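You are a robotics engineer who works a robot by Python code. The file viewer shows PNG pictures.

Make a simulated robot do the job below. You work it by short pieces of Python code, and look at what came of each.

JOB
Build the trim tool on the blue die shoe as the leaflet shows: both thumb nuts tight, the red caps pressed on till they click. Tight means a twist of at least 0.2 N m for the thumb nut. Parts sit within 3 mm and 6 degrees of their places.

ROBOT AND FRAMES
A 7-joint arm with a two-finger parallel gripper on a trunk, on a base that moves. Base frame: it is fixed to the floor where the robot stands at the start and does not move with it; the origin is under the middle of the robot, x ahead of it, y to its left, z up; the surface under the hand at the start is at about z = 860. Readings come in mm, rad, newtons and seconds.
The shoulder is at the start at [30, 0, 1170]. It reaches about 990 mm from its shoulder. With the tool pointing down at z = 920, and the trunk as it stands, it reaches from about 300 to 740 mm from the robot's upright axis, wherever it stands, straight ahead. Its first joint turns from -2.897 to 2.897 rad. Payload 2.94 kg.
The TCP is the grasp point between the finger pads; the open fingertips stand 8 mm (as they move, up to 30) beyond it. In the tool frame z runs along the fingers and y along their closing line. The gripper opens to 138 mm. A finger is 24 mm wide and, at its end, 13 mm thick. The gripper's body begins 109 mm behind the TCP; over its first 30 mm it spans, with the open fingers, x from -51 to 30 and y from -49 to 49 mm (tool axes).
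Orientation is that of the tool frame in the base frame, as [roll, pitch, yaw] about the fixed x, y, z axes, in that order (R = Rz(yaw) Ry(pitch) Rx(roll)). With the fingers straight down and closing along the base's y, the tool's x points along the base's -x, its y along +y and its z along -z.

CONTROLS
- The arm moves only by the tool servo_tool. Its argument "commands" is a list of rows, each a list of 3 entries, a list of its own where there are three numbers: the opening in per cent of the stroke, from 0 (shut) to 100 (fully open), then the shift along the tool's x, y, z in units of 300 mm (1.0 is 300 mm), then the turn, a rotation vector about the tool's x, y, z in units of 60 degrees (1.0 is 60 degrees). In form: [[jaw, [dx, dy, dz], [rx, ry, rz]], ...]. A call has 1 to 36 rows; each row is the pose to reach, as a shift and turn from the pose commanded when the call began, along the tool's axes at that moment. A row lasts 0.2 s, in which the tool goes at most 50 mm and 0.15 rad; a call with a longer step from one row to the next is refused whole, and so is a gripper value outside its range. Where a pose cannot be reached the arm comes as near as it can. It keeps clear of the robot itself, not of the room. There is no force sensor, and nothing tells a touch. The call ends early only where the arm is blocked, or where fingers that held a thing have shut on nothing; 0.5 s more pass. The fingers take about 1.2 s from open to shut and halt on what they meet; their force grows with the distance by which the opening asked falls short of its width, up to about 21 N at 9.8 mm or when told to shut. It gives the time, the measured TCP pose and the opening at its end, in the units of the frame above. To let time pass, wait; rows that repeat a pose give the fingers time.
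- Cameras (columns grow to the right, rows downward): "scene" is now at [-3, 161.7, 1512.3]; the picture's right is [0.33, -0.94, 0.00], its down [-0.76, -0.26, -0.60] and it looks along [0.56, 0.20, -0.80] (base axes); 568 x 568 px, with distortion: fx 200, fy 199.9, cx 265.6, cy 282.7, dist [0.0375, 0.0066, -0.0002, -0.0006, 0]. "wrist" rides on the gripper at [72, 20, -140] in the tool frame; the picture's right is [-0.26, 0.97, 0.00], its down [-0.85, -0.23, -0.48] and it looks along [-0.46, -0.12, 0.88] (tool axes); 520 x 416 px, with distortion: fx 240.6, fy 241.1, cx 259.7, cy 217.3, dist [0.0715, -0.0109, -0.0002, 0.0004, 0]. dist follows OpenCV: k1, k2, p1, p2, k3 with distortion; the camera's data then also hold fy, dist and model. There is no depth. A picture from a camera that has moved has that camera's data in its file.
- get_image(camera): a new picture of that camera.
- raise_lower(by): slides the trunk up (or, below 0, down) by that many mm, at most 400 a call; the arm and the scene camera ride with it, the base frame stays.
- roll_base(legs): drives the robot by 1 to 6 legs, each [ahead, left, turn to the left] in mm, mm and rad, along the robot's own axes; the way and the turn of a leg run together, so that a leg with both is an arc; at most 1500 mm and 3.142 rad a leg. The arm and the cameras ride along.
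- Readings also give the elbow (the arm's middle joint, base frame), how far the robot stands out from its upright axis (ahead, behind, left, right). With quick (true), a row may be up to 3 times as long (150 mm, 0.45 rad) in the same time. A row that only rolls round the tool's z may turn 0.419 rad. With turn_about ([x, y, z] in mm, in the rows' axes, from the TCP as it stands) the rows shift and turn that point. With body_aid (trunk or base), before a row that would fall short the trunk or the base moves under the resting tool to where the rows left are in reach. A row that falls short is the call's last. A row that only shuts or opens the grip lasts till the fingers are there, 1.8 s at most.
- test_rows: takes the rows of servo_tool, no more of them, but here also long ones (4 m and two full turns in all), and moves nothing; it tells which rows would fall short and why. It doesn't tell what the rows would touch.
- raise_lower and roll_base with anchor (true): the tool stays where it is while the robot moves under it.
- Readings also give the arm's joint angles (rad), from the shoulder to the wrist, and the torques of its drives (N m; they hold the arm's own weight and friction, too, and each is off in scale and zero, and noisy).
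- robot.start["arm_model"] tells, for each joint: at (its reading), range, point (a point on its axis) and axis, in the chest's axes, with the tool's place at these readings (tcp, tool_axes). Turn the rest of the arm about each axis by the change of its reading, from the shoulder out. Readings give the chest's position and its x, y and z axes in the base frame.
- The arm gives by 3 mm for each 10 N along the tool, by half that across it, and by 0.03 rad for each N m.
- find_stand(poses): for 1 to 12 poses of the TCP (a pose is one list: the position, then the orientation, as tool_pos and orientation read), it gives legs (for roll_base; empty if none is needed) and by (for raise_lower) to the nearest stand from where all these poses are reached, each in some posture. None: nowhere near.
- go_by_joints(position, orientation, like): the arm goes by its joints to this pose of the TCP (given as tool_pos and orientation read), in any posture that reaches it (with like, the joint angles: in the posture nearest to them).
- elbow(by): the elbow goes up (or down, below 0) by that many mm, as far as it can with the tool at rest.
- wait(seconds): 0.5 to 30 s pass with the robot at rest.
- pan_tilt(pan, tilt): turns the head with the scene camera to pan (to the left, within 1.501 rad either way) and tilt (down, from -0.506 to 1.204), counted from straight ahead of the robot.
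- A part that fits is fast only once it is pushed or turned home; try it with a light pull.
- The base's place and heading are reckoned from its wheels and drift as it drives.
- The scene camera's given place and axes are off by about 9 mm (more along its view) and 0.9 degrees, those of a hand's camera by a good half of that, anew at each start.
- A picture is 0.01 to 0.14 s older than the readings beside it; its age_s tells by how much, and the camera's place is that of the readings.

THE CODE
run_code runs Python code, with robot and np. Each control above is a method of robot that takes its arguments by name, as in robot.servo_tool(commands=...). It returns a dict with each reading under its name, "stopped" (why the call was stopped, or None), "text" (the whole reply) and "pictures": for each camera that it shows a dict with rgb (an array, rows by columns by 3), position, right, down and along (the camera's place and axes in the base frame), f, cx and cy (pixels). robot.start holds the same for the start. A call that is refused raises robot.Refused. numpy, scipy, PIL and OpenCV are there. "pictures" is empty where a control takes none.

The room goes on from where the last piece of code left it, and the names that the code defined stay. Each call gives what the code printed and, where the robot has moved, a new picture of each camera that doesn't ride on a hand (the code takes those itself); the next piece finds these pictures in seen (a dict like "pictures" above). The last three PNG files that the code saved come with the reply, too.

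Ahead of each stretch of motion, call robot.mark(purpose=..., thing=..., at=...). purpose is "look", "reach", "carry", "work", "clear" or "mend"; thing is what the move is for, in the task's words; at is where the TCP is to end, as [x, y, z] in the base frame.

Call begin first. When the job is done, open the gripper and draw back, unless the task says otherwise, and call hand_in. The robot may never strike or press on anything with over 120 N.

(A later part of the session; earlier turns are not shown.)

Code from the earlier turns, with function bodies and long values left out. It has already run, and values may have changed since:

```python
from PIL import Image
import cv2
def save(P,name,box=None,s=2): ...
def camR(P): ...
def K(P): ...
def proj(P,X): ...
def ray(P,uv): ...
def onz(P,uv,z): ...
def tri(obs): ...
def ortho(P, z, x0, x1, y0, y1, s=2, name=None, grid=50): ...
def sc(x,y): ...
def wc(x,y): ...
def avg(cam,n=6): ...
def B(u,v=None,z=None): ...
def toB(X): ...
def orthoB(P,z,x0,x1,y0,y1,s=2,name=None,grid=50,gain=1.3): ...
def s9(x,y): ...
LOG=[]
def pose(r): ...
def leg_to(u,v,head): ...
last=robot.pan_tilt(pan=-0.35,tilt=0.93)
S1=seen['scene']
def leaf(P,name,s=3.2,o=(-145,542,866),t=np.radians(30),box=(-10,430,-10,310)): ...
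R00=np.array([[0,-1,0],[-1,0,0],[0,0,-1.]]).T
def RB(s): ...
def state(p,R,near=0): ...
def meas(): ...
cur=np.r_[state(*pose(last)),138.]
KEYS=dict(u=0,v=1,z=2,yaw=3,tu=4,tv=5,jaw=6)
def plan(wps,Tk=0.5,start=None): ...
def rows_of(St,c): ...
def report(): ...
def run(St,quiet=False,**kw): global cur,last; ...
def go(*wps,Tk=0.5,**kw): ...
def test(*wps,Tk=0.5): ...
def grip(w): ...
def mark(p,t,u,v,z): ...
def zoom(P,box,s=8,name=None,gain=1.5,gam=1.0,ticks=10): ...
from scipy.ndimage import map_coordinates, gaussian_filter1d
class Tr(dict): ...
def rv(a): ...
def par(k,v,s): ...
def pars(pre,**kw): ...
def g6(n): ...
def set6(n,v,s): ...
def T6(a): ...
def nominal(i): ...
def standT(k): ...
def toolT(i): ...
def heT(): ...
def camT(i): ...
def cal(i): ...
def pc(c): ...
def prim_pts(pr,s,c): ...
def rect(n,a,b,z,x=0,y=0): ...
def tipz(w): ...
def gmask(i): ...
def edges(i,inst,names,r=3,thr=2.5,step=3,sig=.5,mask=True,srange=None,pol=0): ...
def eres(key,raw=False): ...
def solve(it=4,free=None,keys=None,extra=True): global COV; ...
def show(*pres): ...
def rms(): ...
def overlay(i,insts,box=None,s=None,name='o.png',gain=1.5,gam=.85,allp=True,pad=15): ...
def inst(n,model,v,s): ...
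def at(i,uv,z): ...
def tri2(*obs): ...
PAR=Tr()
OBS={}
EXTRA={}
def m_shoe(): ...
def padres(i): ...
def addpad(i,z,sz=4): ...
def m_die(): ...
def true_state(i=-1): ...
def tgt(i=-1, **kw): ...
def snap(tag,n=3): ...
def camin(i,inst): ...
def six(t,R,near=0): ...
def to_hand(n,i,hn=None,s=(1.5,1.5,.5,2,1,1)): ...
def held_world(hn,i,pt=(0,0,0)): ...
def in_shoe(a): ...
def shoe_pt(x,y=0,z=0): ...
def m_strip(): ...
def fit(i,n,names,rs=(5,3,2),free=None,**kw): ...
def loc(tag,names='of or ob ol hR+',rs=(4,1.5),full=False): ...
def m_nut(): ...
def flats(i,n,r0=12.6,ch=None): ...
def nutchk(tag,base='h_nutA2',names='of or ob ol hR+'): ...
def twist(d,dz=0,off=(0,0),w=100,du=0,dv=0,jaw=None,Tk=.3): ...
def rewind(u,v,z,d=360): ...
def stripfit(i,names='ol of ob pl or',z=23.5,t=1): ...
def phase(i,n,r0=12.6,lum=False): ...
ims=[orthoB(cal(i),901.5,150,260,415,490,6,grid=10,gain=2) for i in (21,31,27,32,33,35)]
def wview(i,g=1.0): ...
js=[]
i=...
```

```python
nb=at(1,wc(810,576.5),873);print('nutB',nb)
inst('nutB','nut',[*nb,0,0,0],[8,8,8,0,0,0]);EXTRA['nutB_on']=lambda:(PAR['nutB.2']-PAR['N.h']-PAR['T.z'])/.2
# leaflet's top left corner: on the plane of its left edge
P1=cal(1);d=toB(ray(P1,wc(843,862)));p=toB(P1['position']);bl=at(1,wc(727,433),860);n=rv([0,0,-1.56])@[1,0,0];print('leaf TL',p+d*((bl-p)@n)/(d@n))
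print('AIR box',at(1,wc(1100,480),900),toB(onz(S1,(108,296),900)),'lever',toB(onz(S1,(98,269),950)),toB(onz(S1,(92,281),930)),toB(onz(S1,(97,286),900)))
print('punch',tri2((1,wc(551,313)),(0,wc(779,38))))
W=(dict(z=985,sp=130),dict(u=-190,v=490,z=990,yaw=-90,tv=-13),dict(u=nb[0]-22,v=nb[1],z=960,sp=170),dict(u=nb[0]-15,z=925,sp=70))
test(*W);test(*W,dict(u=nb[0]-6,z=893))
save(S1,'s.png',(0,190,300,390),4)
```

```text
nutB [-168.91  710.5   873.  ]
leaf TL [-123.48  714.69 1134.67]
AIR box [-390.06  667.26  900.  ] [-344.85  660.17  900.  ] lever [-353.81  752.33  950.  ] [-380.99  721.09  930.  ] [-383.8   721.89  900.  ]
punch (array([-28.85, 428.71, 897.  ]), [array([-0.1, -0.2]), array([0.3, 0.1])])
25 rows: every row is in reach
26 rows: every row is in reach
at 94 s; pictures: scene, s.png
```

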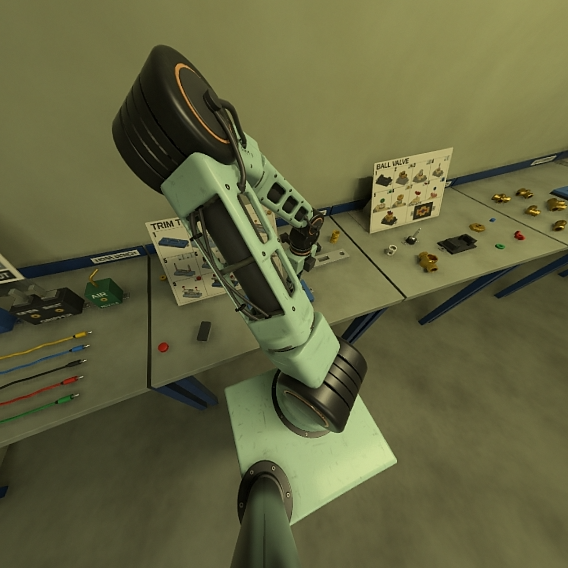

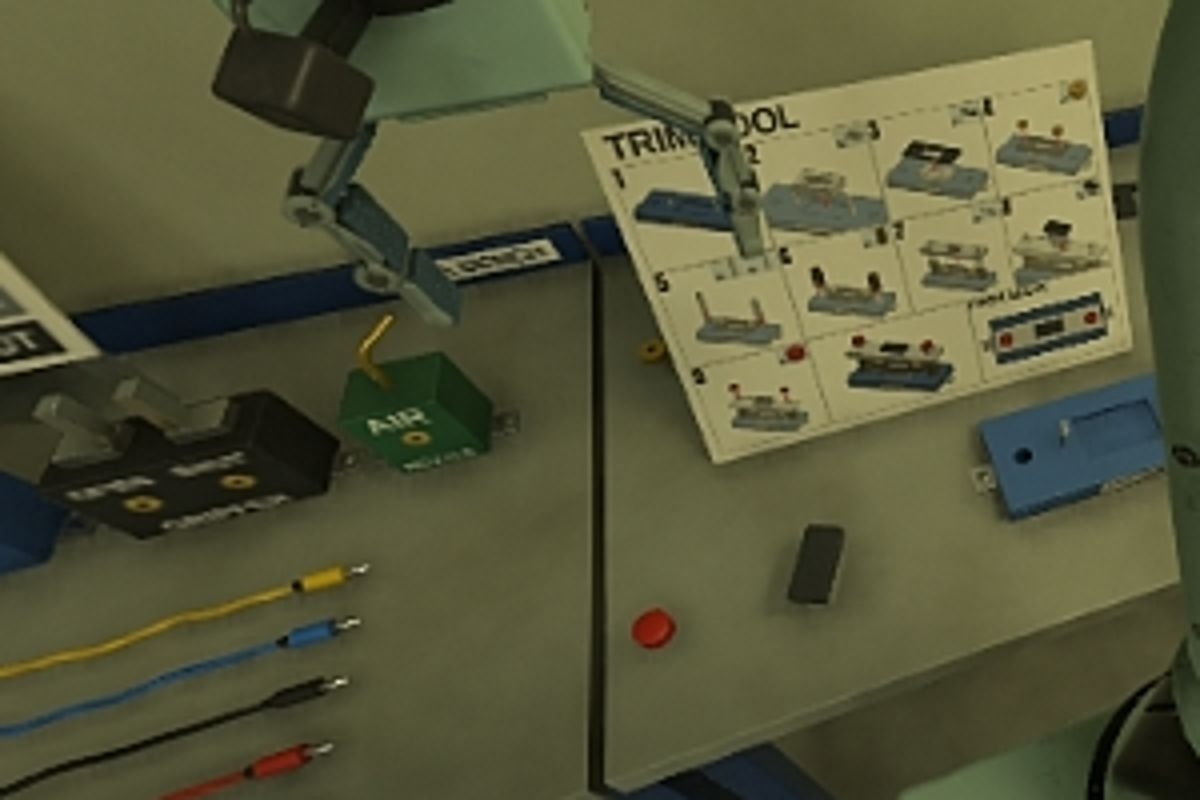

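```python
mark('clear','the first thumb nut',284,450,985)
go(dict(jaw=44,t=.3),Tk=.1,quiet=True)
mark('reach','the second thumb nut',nb[0]-6,nb[1],894)
go(*W)
P=snap('over nutB');i=len(LOG)-1
for r in (6,3,1.5):
    edges(i,'nutB','tf hole+ bn',r);solve(free=('nutB.',),keys=[(i,'nutB')],rb=r*.6)
show('nutB');print(true_state());flats(i,'nutB')
overlay(i,'nutB',(0,0,520,416),s=2.5,name='a.png')
```

```text
t=101.0 cmd [-183.91  710.5   925.    -90.      0.    -13.     44.  ] 
  meas-cmd [ 2.78 -2.13  0.2   0.06 -0.13 -0.01] w 44.0 stopped None 
  q [-0.798, 1.382, -0.915, 0.524, 0.695, 1.52, 1.963] tau [-0.34, -26.16, -3.71, -5.72, -0.67, 0.01, 0.08] trunk [-390.0, 64.0]
snap 38 over nutB cam in tool [  73.16   21.74 -139.19] [-19.81 -25.97 102.68]
nutB 0=-168.22(0.19) 1=710.04(0.16) 2=872.92(0.20) 3=0.00(0.00) 4=0.00(0.00) 5=0.00(0.00)
[-181.66  709.22  924.64  -89.92   -0.16  -12.96]
38 10 amp 0.02 flat at 8.6 r 12.65
38 12 amp 0.04 flat at 17.4 r 12.65
38 14 amp 0.01 flat at 5.4 r 12.65
38 16 amp 0.02 flat at 3.4 r 12.65
at 101 s; pictures: scene, a.png
```

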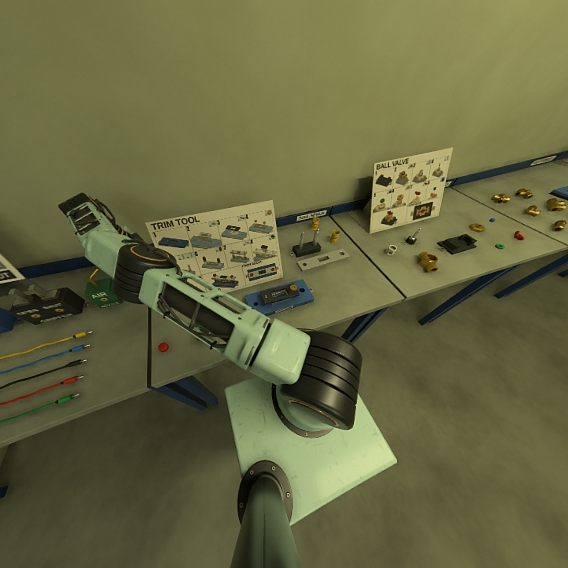

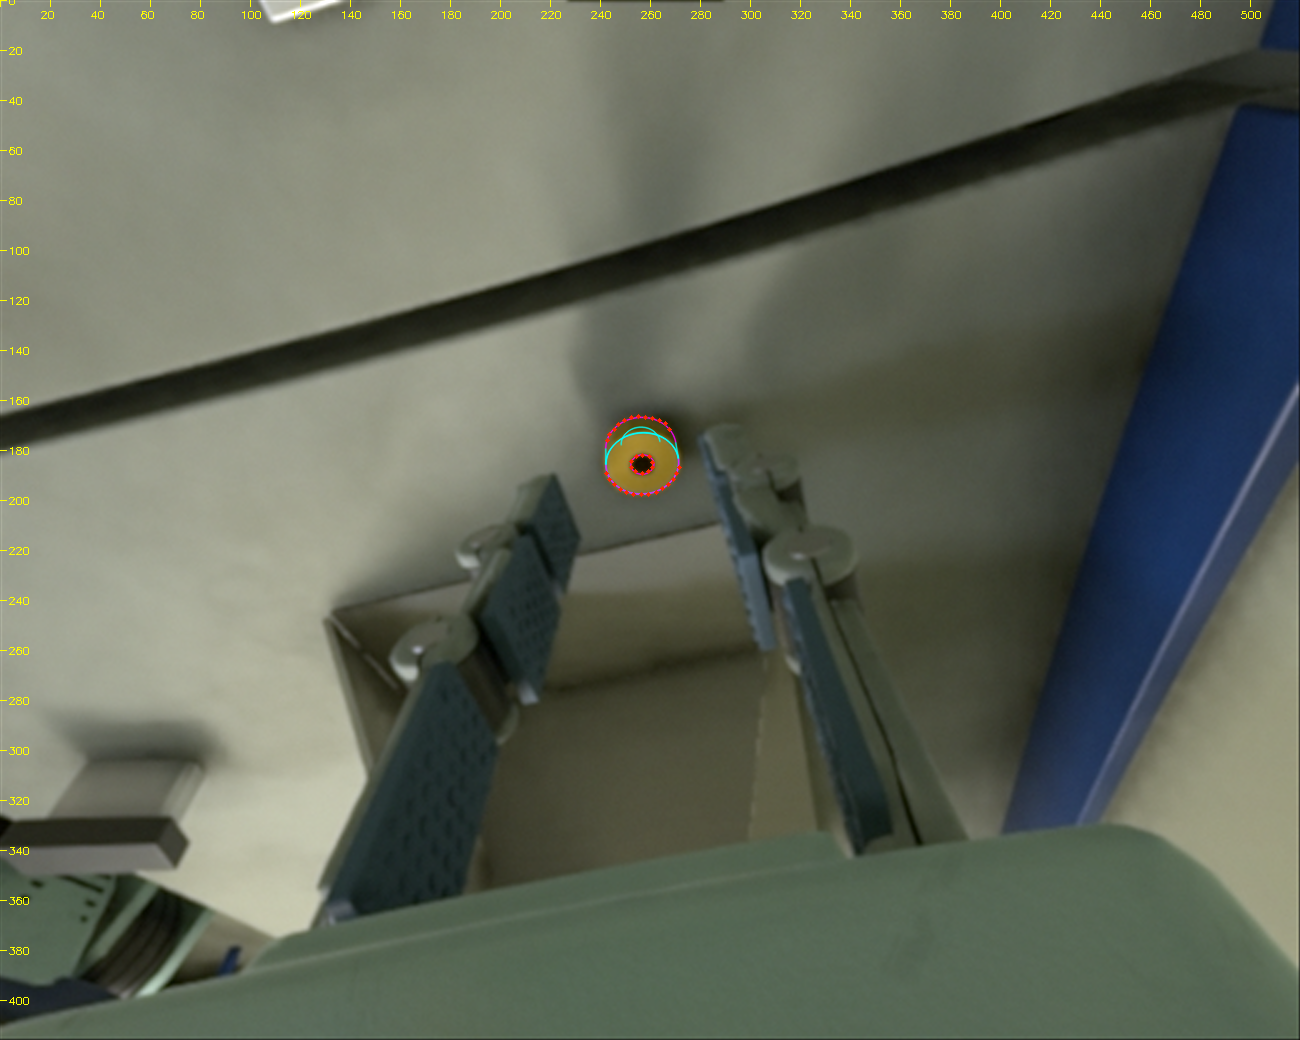

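```python
print(phase(38,'nutB'));orthoB(cal(38),872.9,-188,-148,690,730,15,'b.png',grid=10,gain=2)
def lean(yaw,t):
    # lean the hand towards its camera's side
    return dict(yaw=yaw,tu=t*np.cos(np.radians(yaw)),tv=t*np.sin(np.radians(yaw)))
yw=-73;dx=np.array([np.sin(np.radians(yw)),-np.cos(np.radians(yw))])*6.4
go(tgt(u=PAR['nutB.0']+dx[0],v=PAR['nutB.1']+dx[1],z=908,**lean(yw,14),sp=45),tgt(z=895.2,sp=40),Tk=.3)
P=snap('at nutB');i=len(LOG)-1
for r in (4,1.5):
    edges(i,'nutB','tf hole+ bn',r);solve(free=('nutB.',f'v{i}.',f'v{i-1}.'),keys=[(i,'nutB'),(i-1,'nutB')],rb=r*.6)
show('nutB');print(true_state(),phase(i,'nutB'));overlay(i,'nutB',name='a.png',pad=45)
```

```text
(-13.9, 0.03)
t=102.4 cmd [-176.6   709.45  895.56  -73.08    4.26  -13.43   44.  ] 
  meas-cmd [ 0.85 -0.41  0.54  0.03 -0.01  0.17] w 44.0 stopped None 
  q [-0.902, 1.356, -0.934, 0.756, 0.693, 1.326, 1.621] tau [1.13, -23.9, -5.11, -5.47, -0.74, 0.09, 0.23] trunk [-390.0, 64.0]
snap 39 at nutB cam in tool [  73.29   21.54 -140.28] [-19.82 -26.17 102.76]
nutB 0=-168.52(0.45) 1=710.06(0.37) 2=872.97(0.20) 3=0.00(0.00) 4=0.00(0.00) 5=0.00(0.00)
[-176.46  709.49  895.84  -73.1     4.17  -13.29] (-11.2, 0.05)
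at 102 s; pictures: scene, b.png, a.png
```

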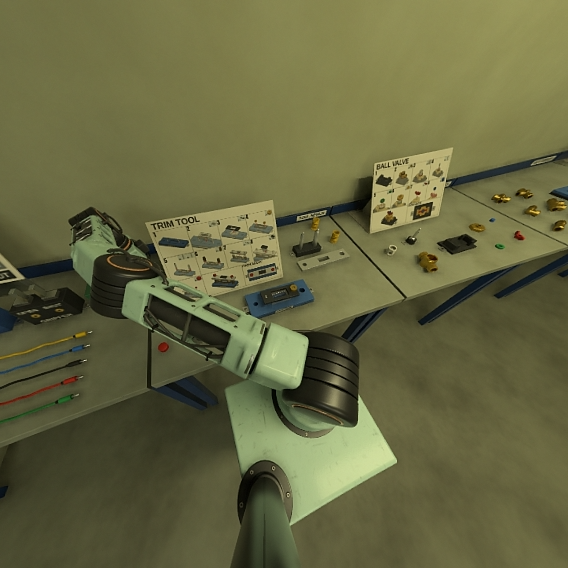

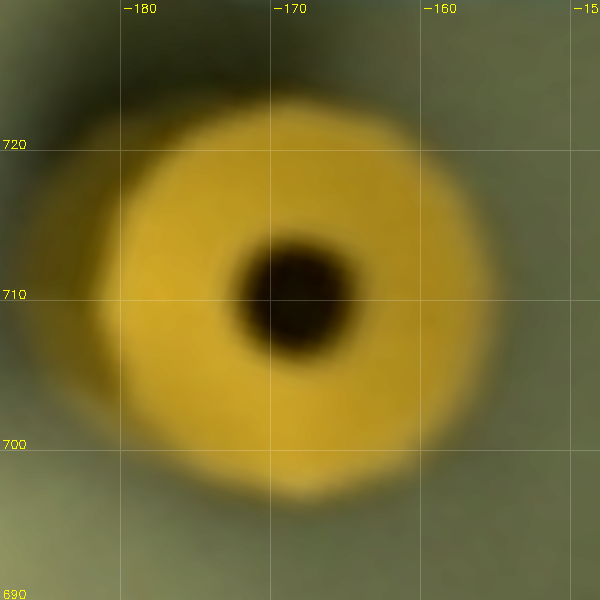

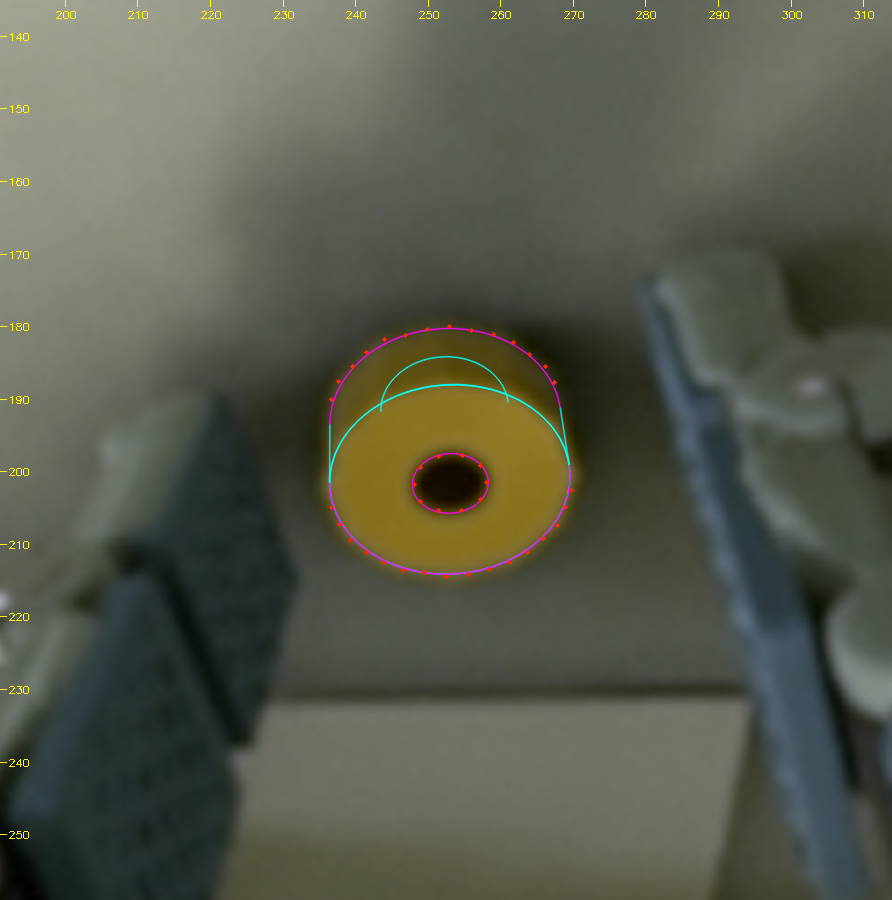

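```python
go(dict(du=1.5,dv=-1.2,dz=-1.8,jaw=34,t=.2),Tk=.2,quiet=True);grip(0)
P=snap('nutB gripped');i=len(LOG)-1
to_hand('nutB',i,s=(2,2,.6,0,.5,.5));fit(i,'h_nutB','tf hole+ bn',rs=(3,1.5));show('h_nutB');print(true_state(),held_world('h_nutB',i),phase(i,'h_nutB'))
overlay(i,'h_nutB',name='a.png',pad=35)
def tcp_for(hn,pt,target,s):
    t,r=T6(g6(hn));st=cur.copy()
    for k,v in s.items(): st[KEYS[k]]=v
    return np.array(target)-RB(st)@R00.T@(t+r@np.array(pt,float))
sL=shoe_pt(-PAR['S.sx'],0,PAR['S.sh']);L=lean(-45,14);p=tcp_for('h_nutB',(0,0,-13),sL+[0,0,5],L)-[1.2,.3,0];print(sL,p)
W=(dict(du=-22,dv=-12,z=965,sp=130),dict(u=-190,v=500,z=990),dict(u=p[0],v=p[1],z=980,**L),dict(z=p[2],sp=55));test(*W)
```

```text
t=104.0 cmd [-175.1   708.25  893.76  -73.08    4.26  -13.43    0.  ] 
  meas-cmd [ 0.6   1.17  0.34 -0.08  0.04  0.12] w 25.1 stopped None 
  q [-0.908, 1.354, -0.932, 0.773, 0.693, 1.316, 1.618] tau [0.42, -24.52, -5.52, -5.39, -0.67, -0.01, 0.12] trunk [-390.0, 64.0]
snap 40 nutB gripped cam in tool [  73.2    20.16 -139.42] [-19.79 -26.07 102.85]
h_nutB 0=0.02(0.20) 1=1.70(0.27) 2=-21.43(0.56) 3=73.23(0.00) 4=-13.90(0.49) 5=-0.26(0.50)
[-175.02  709.24  893.66  -73.23    4.24  -13.29] [-168.51  711.27  873.27   -0.     -0.01   -0.06] (0.0, 0.05)
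[178.12 452.87 912.63] [172.02 447.78 951.02]
22 rows: every row is in reach
at 104 s; pictures: scene, a.png
```

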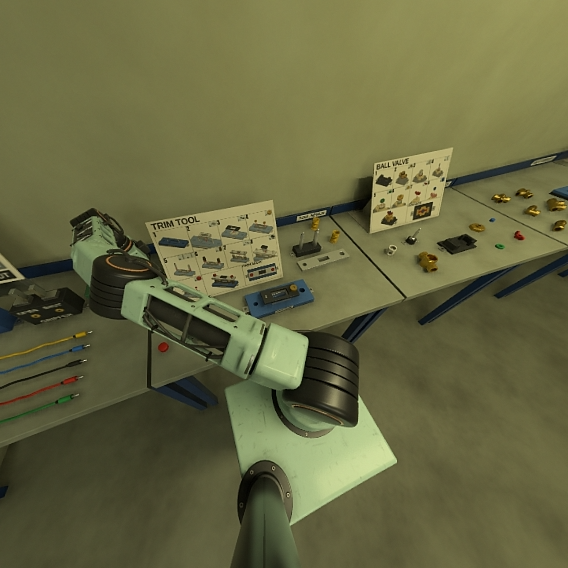

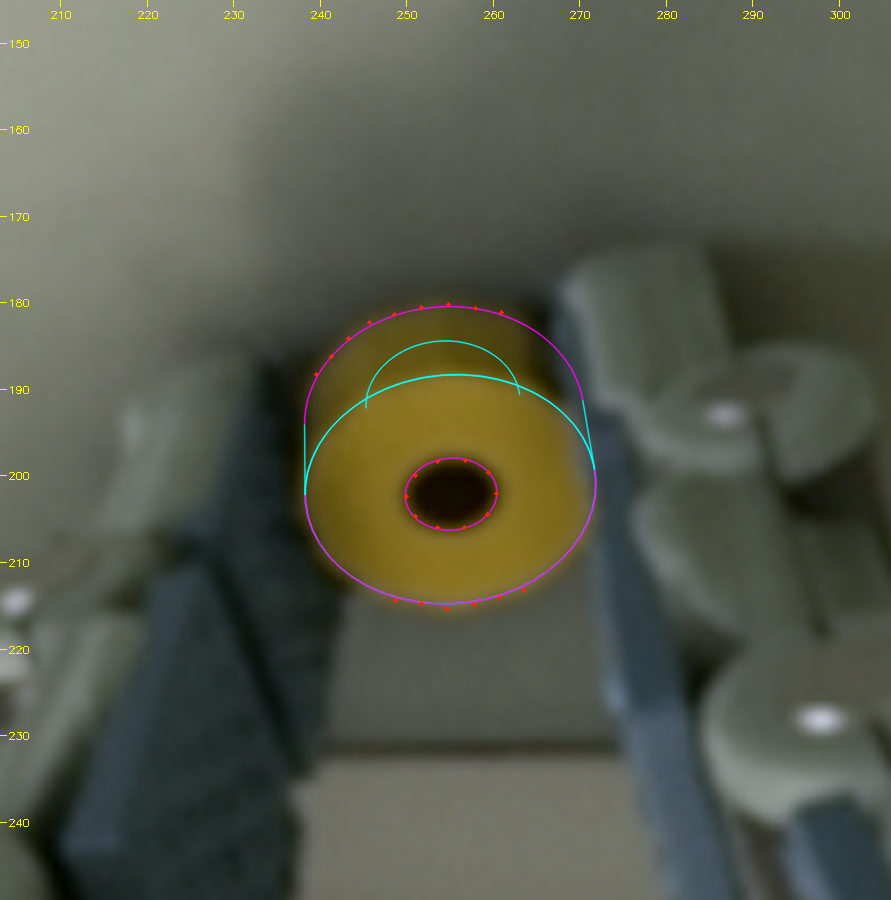

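```python
mark('carry','the second thumb nut onto the left stud',p[0],p[1],942)
go(*W)
i=loc('nutB over stud','of or ob ol hL+ hR+')
inst('h_nutB2','nut',g6('h_nutB'),(1,1,.3,0,.5,.5));fit(i,'h_nutB2','tf hole+ bn',rs=(3,1.5));show('h_nutB','h_nutB2')
print('nut in shoe',in_shoe(held_world('h_nutB2',i,(0,0,-PAR['N.h']))))
overlay(i,'shoe h_nutB2',(100,40,420,330),s=3.5,name='a.png')
```

```text
t=108.8 cmd [172.02 447.78 951.02 -45.     9.9   -9.9    0.  ] 
  meas-cmd [ 2.07  0.59  0.48 -0.12  0.1  -0.27] w 25.1 stopped None 
  q [-1.033, 0.337, -1.031, 2.519, 0.372, 0.293, 0.482] tau [0.03, -8.09, -2.29, -5.3, -0.33, -0.44, 0.18] trunk [-390.0, 64.0]
snap 41 nutB over stud cam in tool [  73.22   19.02 -139.06] [-19.8  -26.02 102.86]
  true-cmd [ 0.63 -0.35 -0.43 -0.16  0.07 -0.22] res 0.18
h_nutB 0=0.02(0.20) 1=1.70(0.27) 2=-21.43(0.56) 3=73.23(0.00) 4=-13.90(0.49) 5=-0.26(0.50)
h_nutB2 0=-0.03(0.19) 1=1.60(0.18) 2=-21.37(0.29) 3=73.23(0.00) 4=-13.84(0.49) 5=-0.29(0.50)
nut in shoe [-54.69  -0.66  38.13  29.62   0.01  -0.51]
at 109 s; pictures: scene, a.png
```

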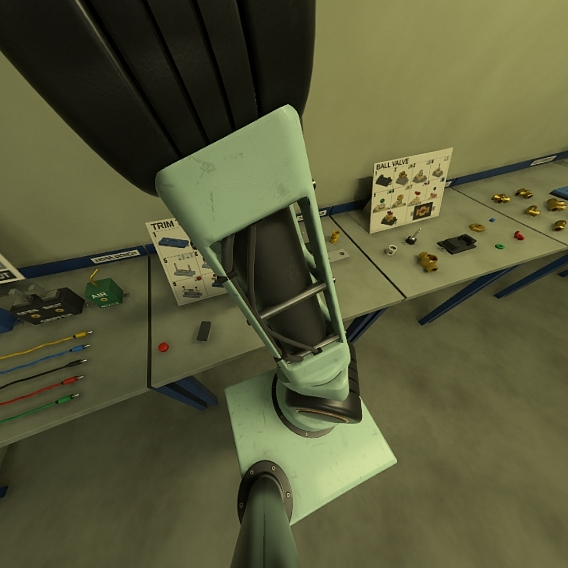

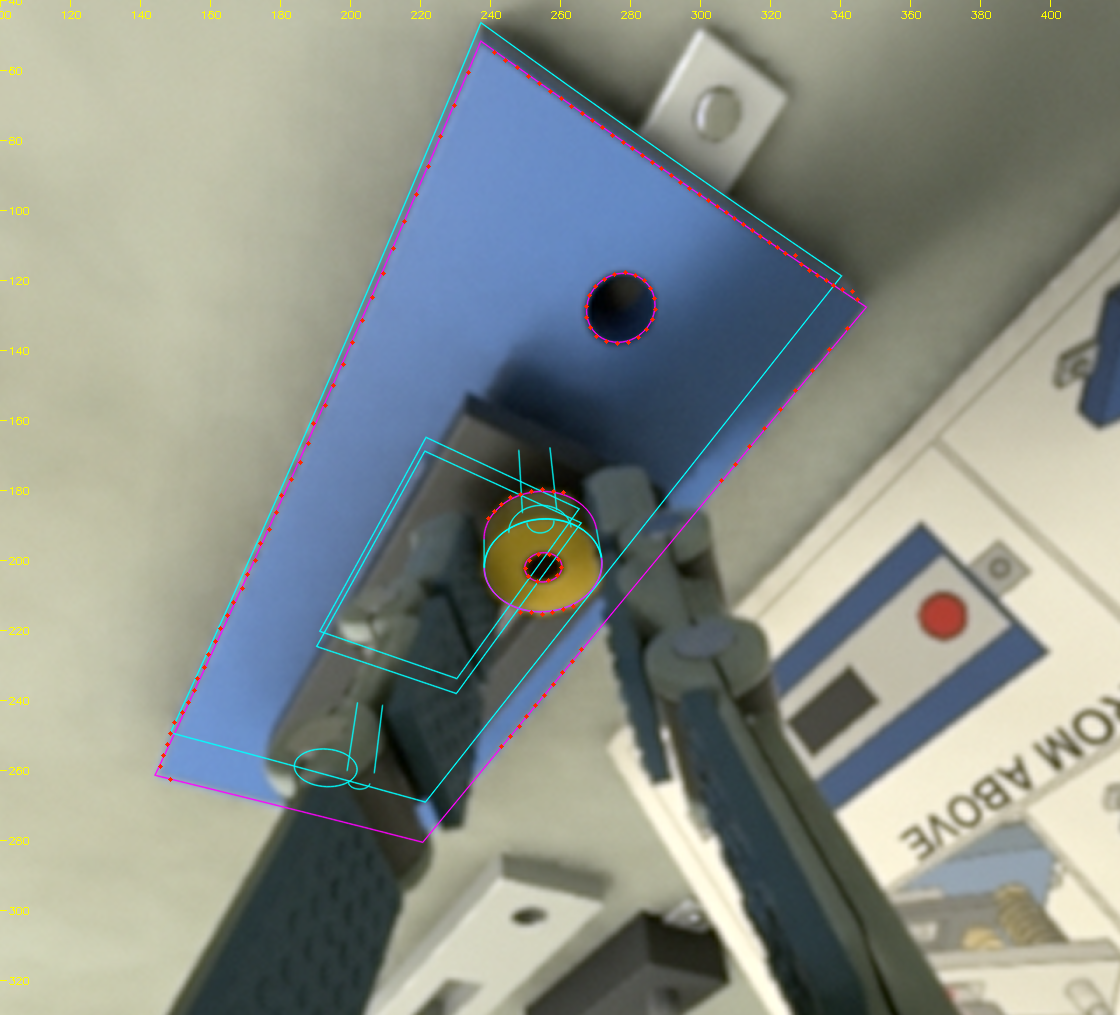

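```python
go(dict(du=.6,dv=.65,dz=-3,sp=15),dict(dz=-7.2,sp=12),Tk=.2)
i=nutchk('nutB on stud',base='h_nutB2',names='of or ob ol hL+');zoom(LOG[i],(200,140,310,250),7,'b.png')
```

```text
t=110.4 cmd [172.62 448.43 940.82 -45.     9.9   -9.9    0.  ] 
  meas-cmd [ 2.26  0.07  2.68 -0.22  0.17 -0.2 ] w 25.1 stopped None 
  q [-0.965, 0.354, -0.96, 2.519, 0.408, 0.264, 0.452] tau [-0.29, -7.18, 0.19, -3.97, 0.1, -0.01, 0.14] trunk [-390.0, 64.0]
snap 42 nutB on stud cam in tool [  73.46   19.76 -140.01] [-19.89 -26.17 102.79]
  true-cmd [ 0.62 -0.28  2.02 -0.23  0.17 -0.23] res 0.16
h_n42 0=0.01(0.19) 1=1.72(0.18) 2=-21.30(0.29) 3=73.23(0.00) 4=-13.84(0.49) 5=-0.29(0.50)
  nut in shoe [-54.01   0.18  30.49  29.56   0.13  -0.51]
at 110 s; pictures: scene, b.png
```

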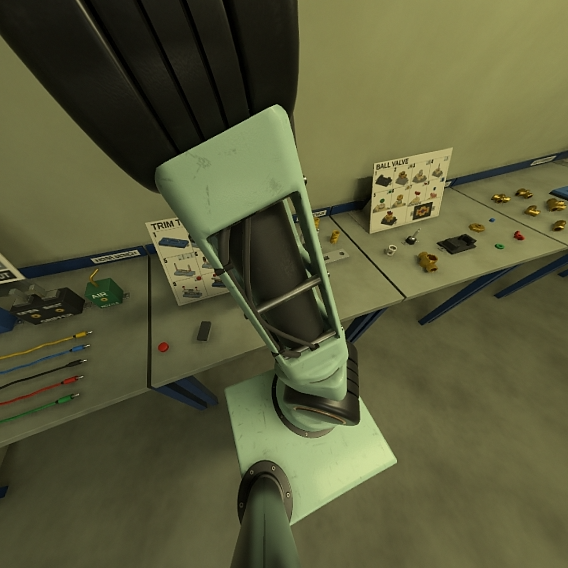

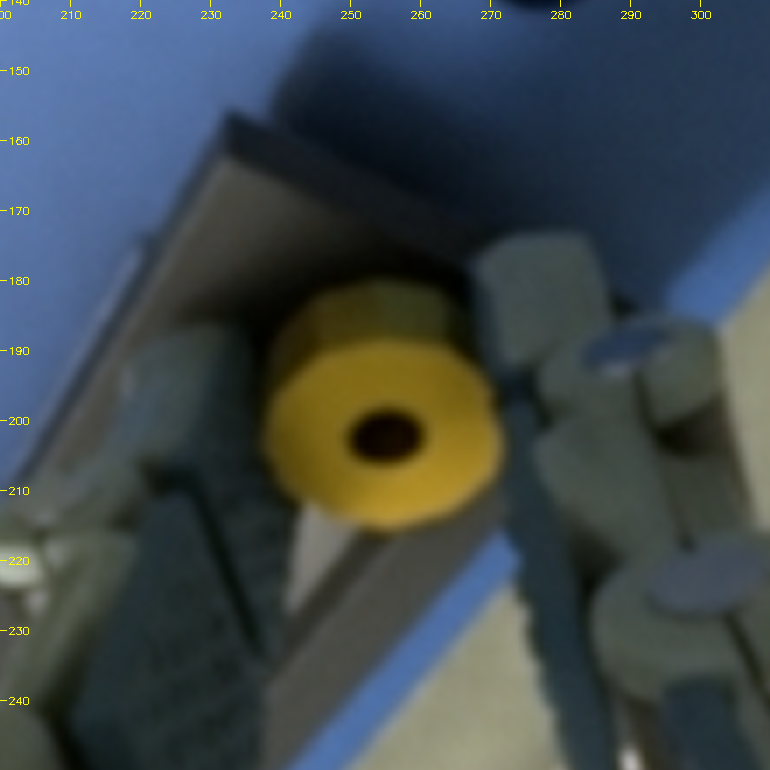

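```python
mark('work','the second thumb nut, turning it tight',sL[0],sL[1],936)
t,r=T6(g6('h_n42'));c0=cur[:3]+RB(cur)@R00.T@(t+r@np.array([0,0,-10.]))
St=plan([dict(dyaw=-100,dz=-.5,w=40)],.3)
for s in St:
    L=lean(s[3],14);s[4]=L['tu'];s[5]=L['tv'];dz=s[2]-cur[2];s[:3]=c0+rv([0,0,s[3]-cur[3]])@(cur[:3]-c0)+[0,0,dz]
print(robot.test_rows(commands=rows_of(St,cur))['text'],c0)
run(St)
i=nutchk('nutB started',base='h_nutB2',names='of or ob ol hL+');zoom(LOG[i],(140,100,380,320),5,'b.png');print(phase(i,f'h_n{i}'))
```

```text
every row is in reach [177.5  453.23 910.57]
t=113.5 cmd [ 173.62  458.88  940.32 -145.    -11.47   -8.03    0.  ] 
  meas-cmd [ 1.83 -1.13  2.08  0.16 -0.12  0.11] w 25.1 stopped None 
  q [-1.012, 0.89, -1.251, 2.171, 0.805, 1.014, 1.777] tau [0.58, -11.27, -5.19, -5.1, 0.52, -0.21, 0.34] trunk [-390.0, 64.0]
snap 43 nutB started cam in tool [  72.07   20.82 -139.32] [-19.81 -25.82 102.86]
  true-cmd [ 0.73  0.03  1.64  0.13 -0.01  0.15] res 0.13
h_n43 0=-0.02(0.19) 1=1.68(0.18) 2=-21.29(0.29) 3=73.23(0.00) 4=-13.80(0.49) 5=-0.32(0.50)
  nut in shoe [-54.16   0.42  29.56 -70.11  -0.38   0.3 ]
(3.2, 0.01)
at 113 s; pictures: scene, b.png
```

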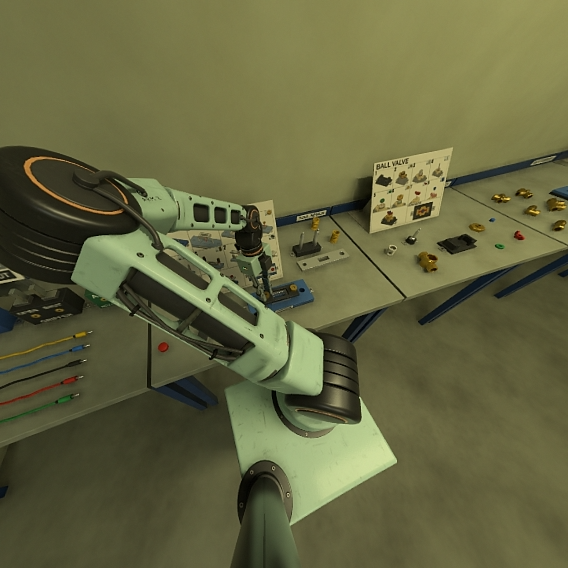

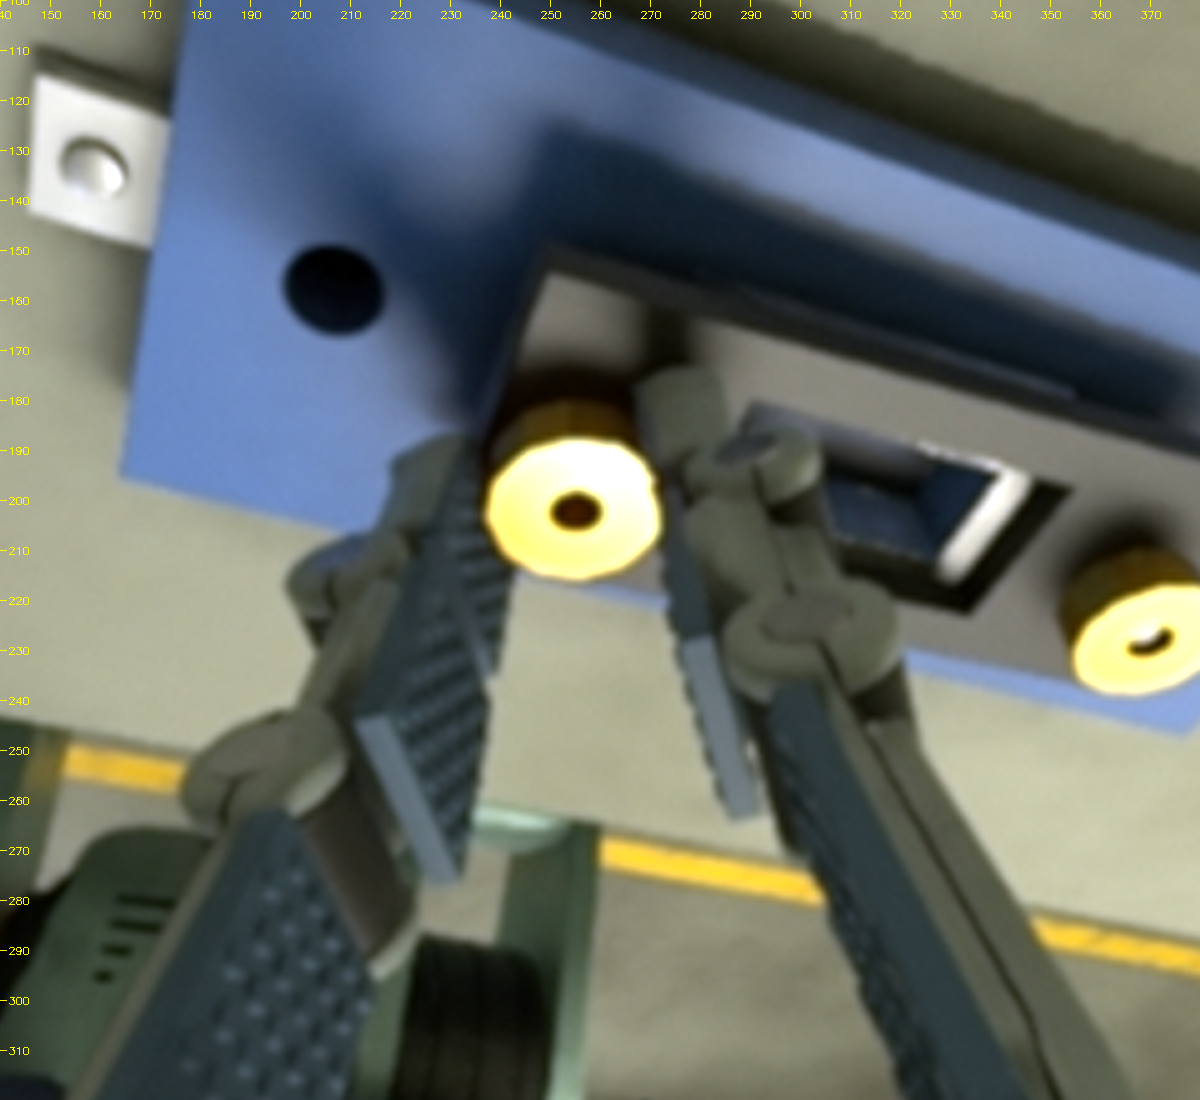

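```python
go(dict(dz=2,jaw=42,t=.3),Tk=.1,quiet=True)
go(dict(u=sL[0]-1.0,v=sL[1],z=942.3,tu=0,tv=0,dyaw=12,w=38),Tk=.2,quiet=True)
go(dict(yaw=155,w=115),Tk=.3)
i=loc('nutB open','of or ob ol hL+');print(in_shoe(true_state()));print(last['elbow'])
inst('nb','nut',[*shoe_pt(-54.1,0,42.6),0,0,0],(1,1,.5,0,2,2));fit(i,'nb','tf hole+ bn',rs=(3,1.5));print(in_shoe(g6('nb')),phase(i,'nb'));OBS.pop((i,'nb'))
overlay(i,'shoe nb',(60,60,420,330),s=3.3,name='a.png')
```

```text
t=118.9 cmd [177.12 452.87 942.3  155.     0.     0.    42.  ] 
  meas-cmd [ 0.56  0.11 -0.6   0.25  0.12 -0.15] w 41.7 stopped None 
  q [0.035, 0.29, -0.061, 2.356, 0.033, 0.496, -2.845] tau [0.15, -10.93, 0.1, -5.51, -0.16, -0.08, 0.21] trunk [-390.0, 64.0]
snap 44 nutB open cam in tool [  73.04   20.56 -139.25] [-19.95 -26.03 102.79]
  true-cmd [ 1.    0.37 -0.95  0.26  0.11 -0.15] res 0.16
[-54.17   0.38  62.17 156.85   0.11  -0.14]
[281.3, 101.0, 1504.5]
[-53.76  -0.14  42.94   1.59  -0.09   0.08] (7.6, 0.1)
at 119 s; pictures: scene, a.png
```

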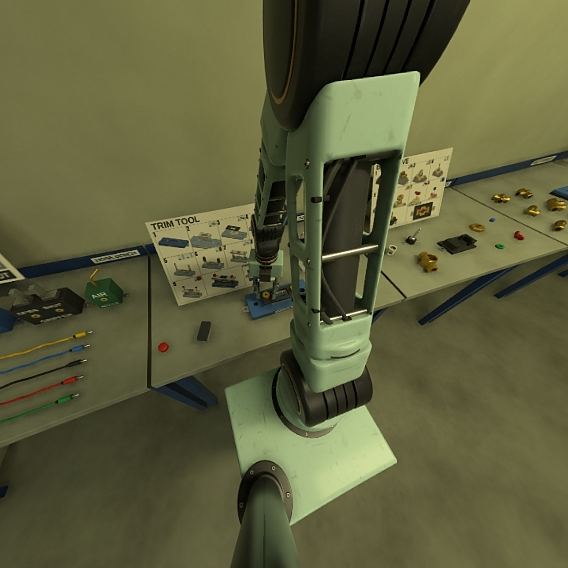

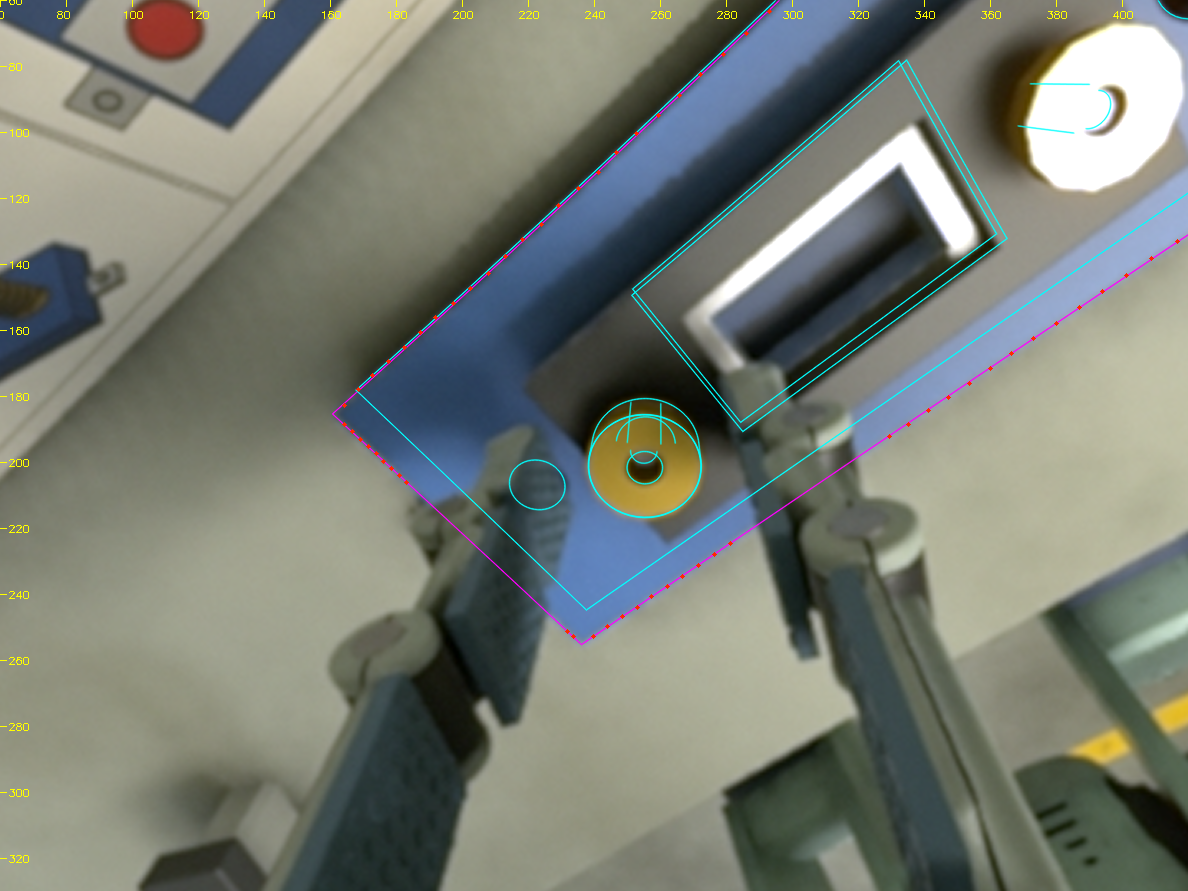

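```python
def nutw(i,x=-54.1,z=40):
    n='nb';inst(n,'nut',[*shoe_pt(x,0,z),0,0,0],(.15,.15,3,0,.3,.3));fit(i,n,'tf hole+ bn',rs=(4,2.5,1.5))
    a=in_shoe(g6(n));print('  nut',a[:3]-[0,0,13],'phase',phase(i,n),phase(i,n,lum=True),'yaw%30',round((cur[3]+15)%30-15,1),'tool',in_shoe(true_state(i))[:3]);OBS.pop((i,n));return a
grip(0)
twist(-360,-1.3,w=112,dv=-.2)
i=loc('nutB 1','of or ob ol');nutw(i,z=41)
rewind(cur[0],cur[1],cur[2])
twist(-360,-1.5,w=112)
i=loc('nutB 2','of or ob ol');nutw(i,z=39.5)
overlay(i,'shoe nb',(140,60,430,280),s=4,name='a.png')
```

```text
t=119.6 cmd [177.12 452.87 942.3  155.     0.     0.     0.  ] 
  meas-cmd [ 0.96 -0.07 -0.7   0.25  0.12 -0.15] w 25.2 stopped None 
  q [0.035, 0.29, -0.061, 2.354, 0.033, 0.496, -2.845] tau [-0.39, -11.87, 0.65, -5.68, -0.11, -0.17, 0.27] trunk [-390.0, 64.0]
t=123.7 cmd [ 177.12  452.67  941.   -205.      0.      0.      0.  ] 
  meas-cmd [ 2.38 -0.65  1.7   0.2   0.09  0.19] w 25.8 stopped None 
  q [-1.038, 0.88, -1.391, 2.356, 1.138, 0.991, 2.44] tau [0.73, -10.63, -5.05, -3.95, -0.02, 0.26, 0.27] trunk [-390.0, 64.0]
snap 45 nutB 1 cam in tool [  72.67   17.89 -138.47] [-19.9  -26.02 102.78]
  true-cmd [1.56 0.21 0.83 0.22 0.1  0.2 ] res 0.14
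  nut [-53.99  -0.06  28.73] phase (11.2, 0.11) (14.9, 3.2) yaw%30 5.0 tool [-53.6    0.03  62.65]
t=129.1 cmd [177.12 452.67 941.   155.     0.     0.     0.  ] 
  meas-cmd [ 1.34 -0.33 -1.2  -0.03 -0.01 -0.16] w 25.4 stopped None 
  q [0.054, 0.293, -0.037, 2.356, 0.012, 0.492, -2.82] tau [-0.32, -11.8, 1.37, -5.71, -0.03, -0.25, 0.16] trunk [-390.0, 64.0]
t=133.1 cmd [ 177.12  452.67  939.5  -205.      0.      0.      0.  ] 
  meas-cmd [ 1.67  0.06 -0.1   0.2   0.22 -0.2 ] w 25.4 stopped None 
  q [-1.038, 0.883, -1.379, 2.36, 1.15, 0.979, 2.436] tau [-0.2, -11.02, -5.1, -3.43, -0.21, 0.59, 0.3] trunk [-390.0, 64.0]
snap 46 nutB 2 cam in tool [  72.48   19.07 -140.81] [-19.88 -25.94 102.7 ]
  true-cmd [ 1.34  0.68  0.04  0.28  0.27 -0.2 ] res 0.17
  nut [-54.04  -0.01  28.69] phase (10.5, 0.12) (5.7, 2.43) yaw%30 5.0 tool [-53.84   0.49  60.36]
at 133 s; pictures: scene, a.png
```

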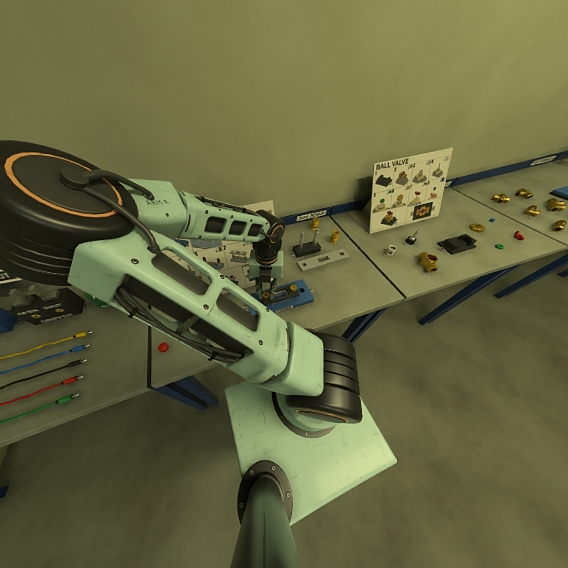

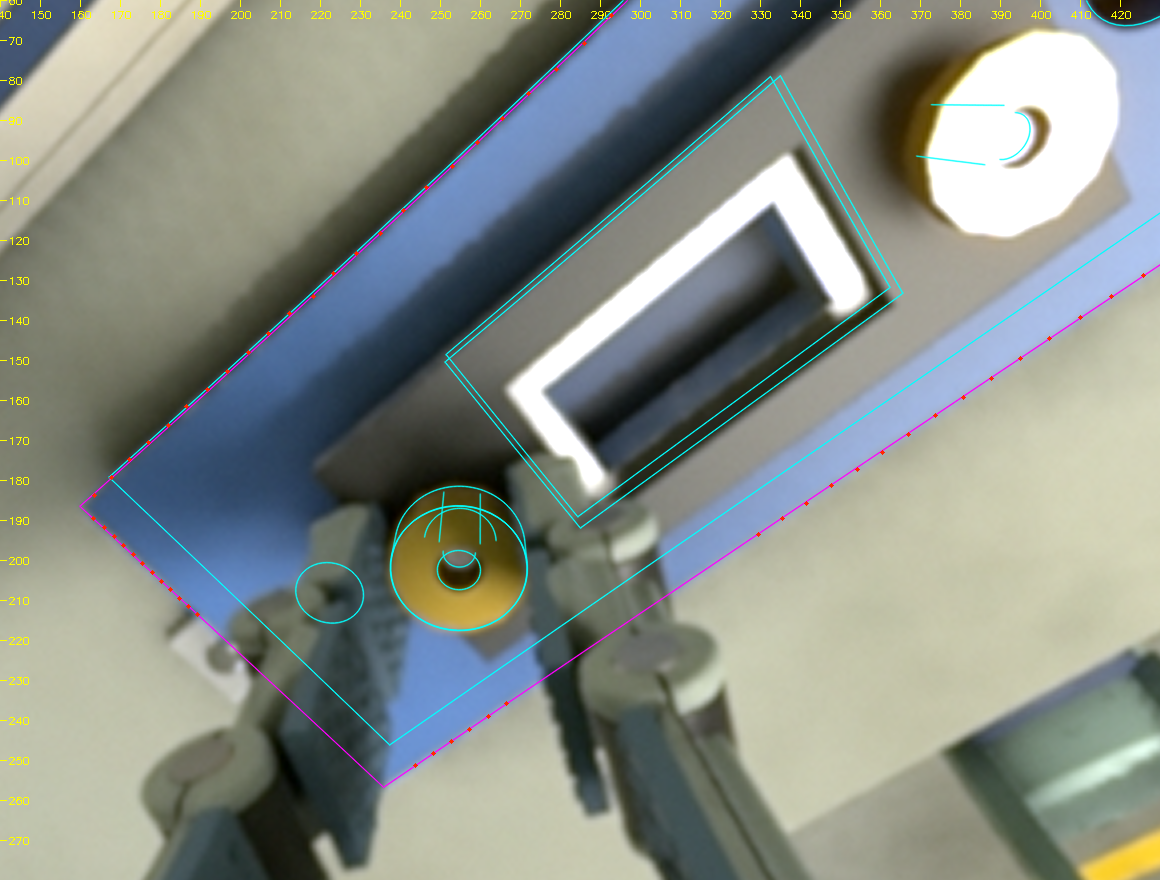

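```python
def S3(X): t,r=T6(g6('shoe'));return r.T@(np.asarray(X)-t)
X,e=tri2((43,(250,154.2)),(44,(219,177)));print('left back',S3(X),e)
X,e=tri2((42,(234,162)),(44,(262.3,224.2)));print('left front',S3(X),e)
X,e=tri2((42,(234,162)),(46,(263,225.5)));print('left front',S3(X),e)
inst('na','nut',[*shoe_pt(54.1,0,36),0,0,0],(.3,.3,3,0,.3,.3))
for r in (3,1.5):
    for j in (43,44,45,46): edges(j,'na','top',r)
    solve(free=('na.',),keys=[k for k in OBS if k[1]=='na'],rb=r*.6)
print('nut A',in_shoe(g6('na')))
for j in (43,44,45,46): OBS.pop((j,'na'))
zoom(LOG[43],(225,135,395,250),7,'a.png',gam=.55)
Image.fromarray(np.hstack([zoom(LOG[j],(210,165,290,235),6,gam=.7) for j in (44,45,46)])).save('b.png')
```

```text
left back [-67.31  27.64  26.  ] [array([-0.2,  0.2]), array([-0. , -0.2])]
left front [-67.76 -25.05  27.33] [array([-0.9,  0.2]), array([-0.7, -0.2])]
left front [-67.36 -25.21  27.  ] [array([-1.3,  0.3]), array([-1.1, -0.3])]
nut A [54.01  0.12 37.85  1.59 -0.18 -0.23]
at 133 s; pictures: a.png, b.png
```

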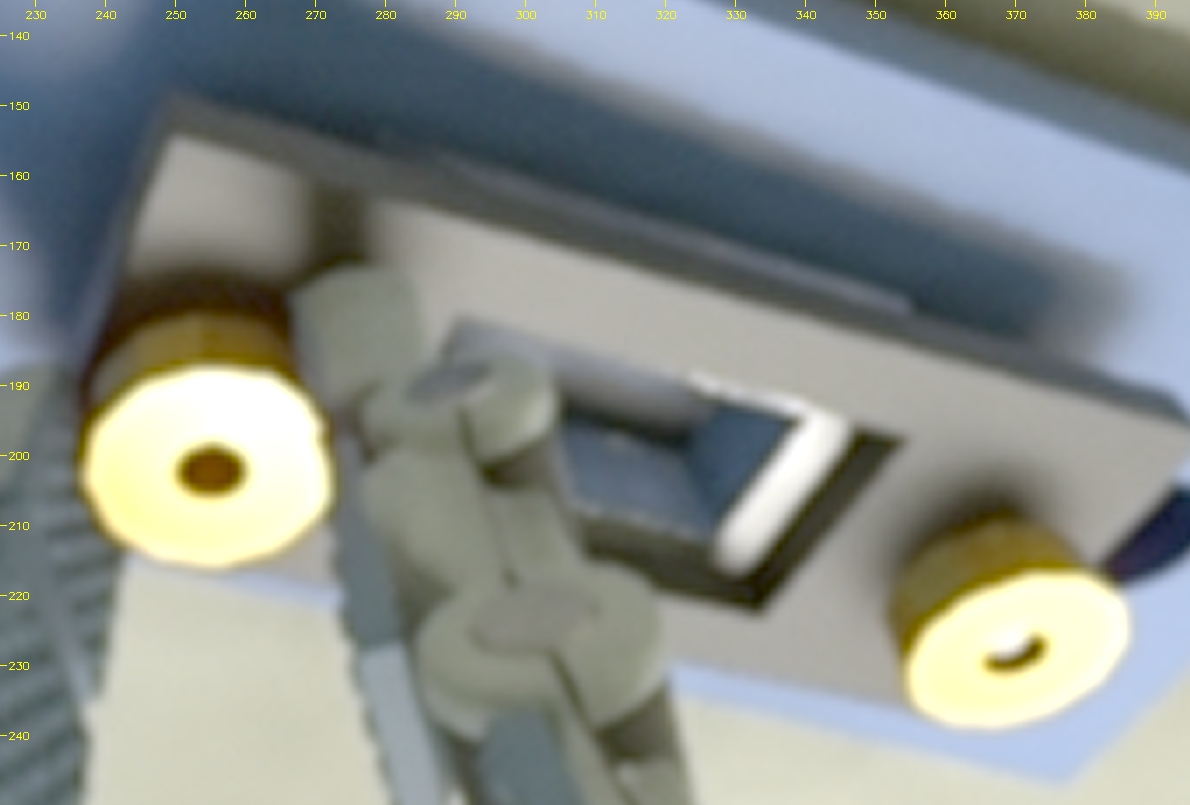

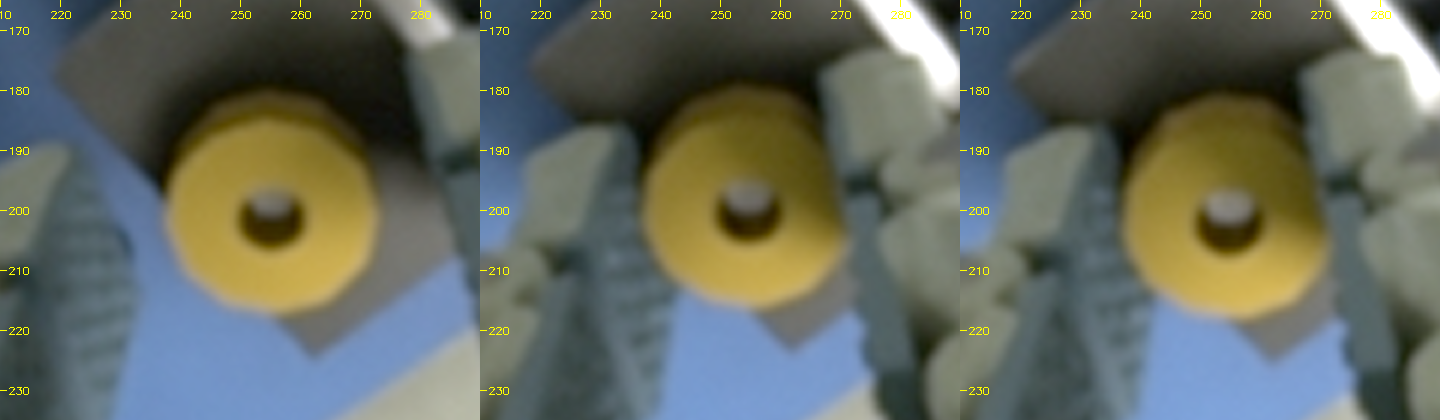

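```python
def phase_full(i,n,r0=12.7):
    c,R=camin(i,n);an=np.radians(np.arange(0,360,2.));rr=np.arange(r0-2.5,r0+2.5,.05)
    X=np.stack([np.outer(np.cos(an),rr),np.outer(np.sin(an),rr),np.zeros((len(an),len(rr)))],-1);uv=pc((X.reshape(-1,3)-c)@R).reshape(len(an),len(rr),2)
    im=LOG[i]['rgb'].astype(float)[...,0];pf=map_coordinates(im,[uv[...,1],uv[...,0]],order=3);pf=(pf-pf[:,-5:].mean(1)[:,None])/(pf[:,:5].mean(1)-pf[:,-5:].mean(1))[:,None]
    r=rr[0]+pf.sum(1)*.05;A=np.c_[np.ones(len(an)),np.cos(an),np.sin(an),np.cos(2*an),np.sin(2*an),np.cos(12*an),np.sin(12*an)];x=np.linalg.lstsq(A,r,rcond=None)[0]
    return float(round((np.degrees(np.arctan2(x[-1],x[-2]))/12+15+PAR[n+'.3']+15)%30-15,1)),float(round(np.hypot(*x[-2:]),2))
print([phase_full(j,'na') for j in (43,44,45,46)])
ims=[orthoB(cal(i),901.5,150,215,415,490,6,grid=10,gain=2) for i in (26,28,29,30,31,37)]
Image.fromarray(np.vstack([np.hstack(ims[:3]),np.hstack(ims[3:])])).save('a.png')
```

```text
[(14.0, 0.06), (12.5, 0.18), (12.6, 0.17), (12.7, 0.18)]
at 133 s; pictures: a.png
```

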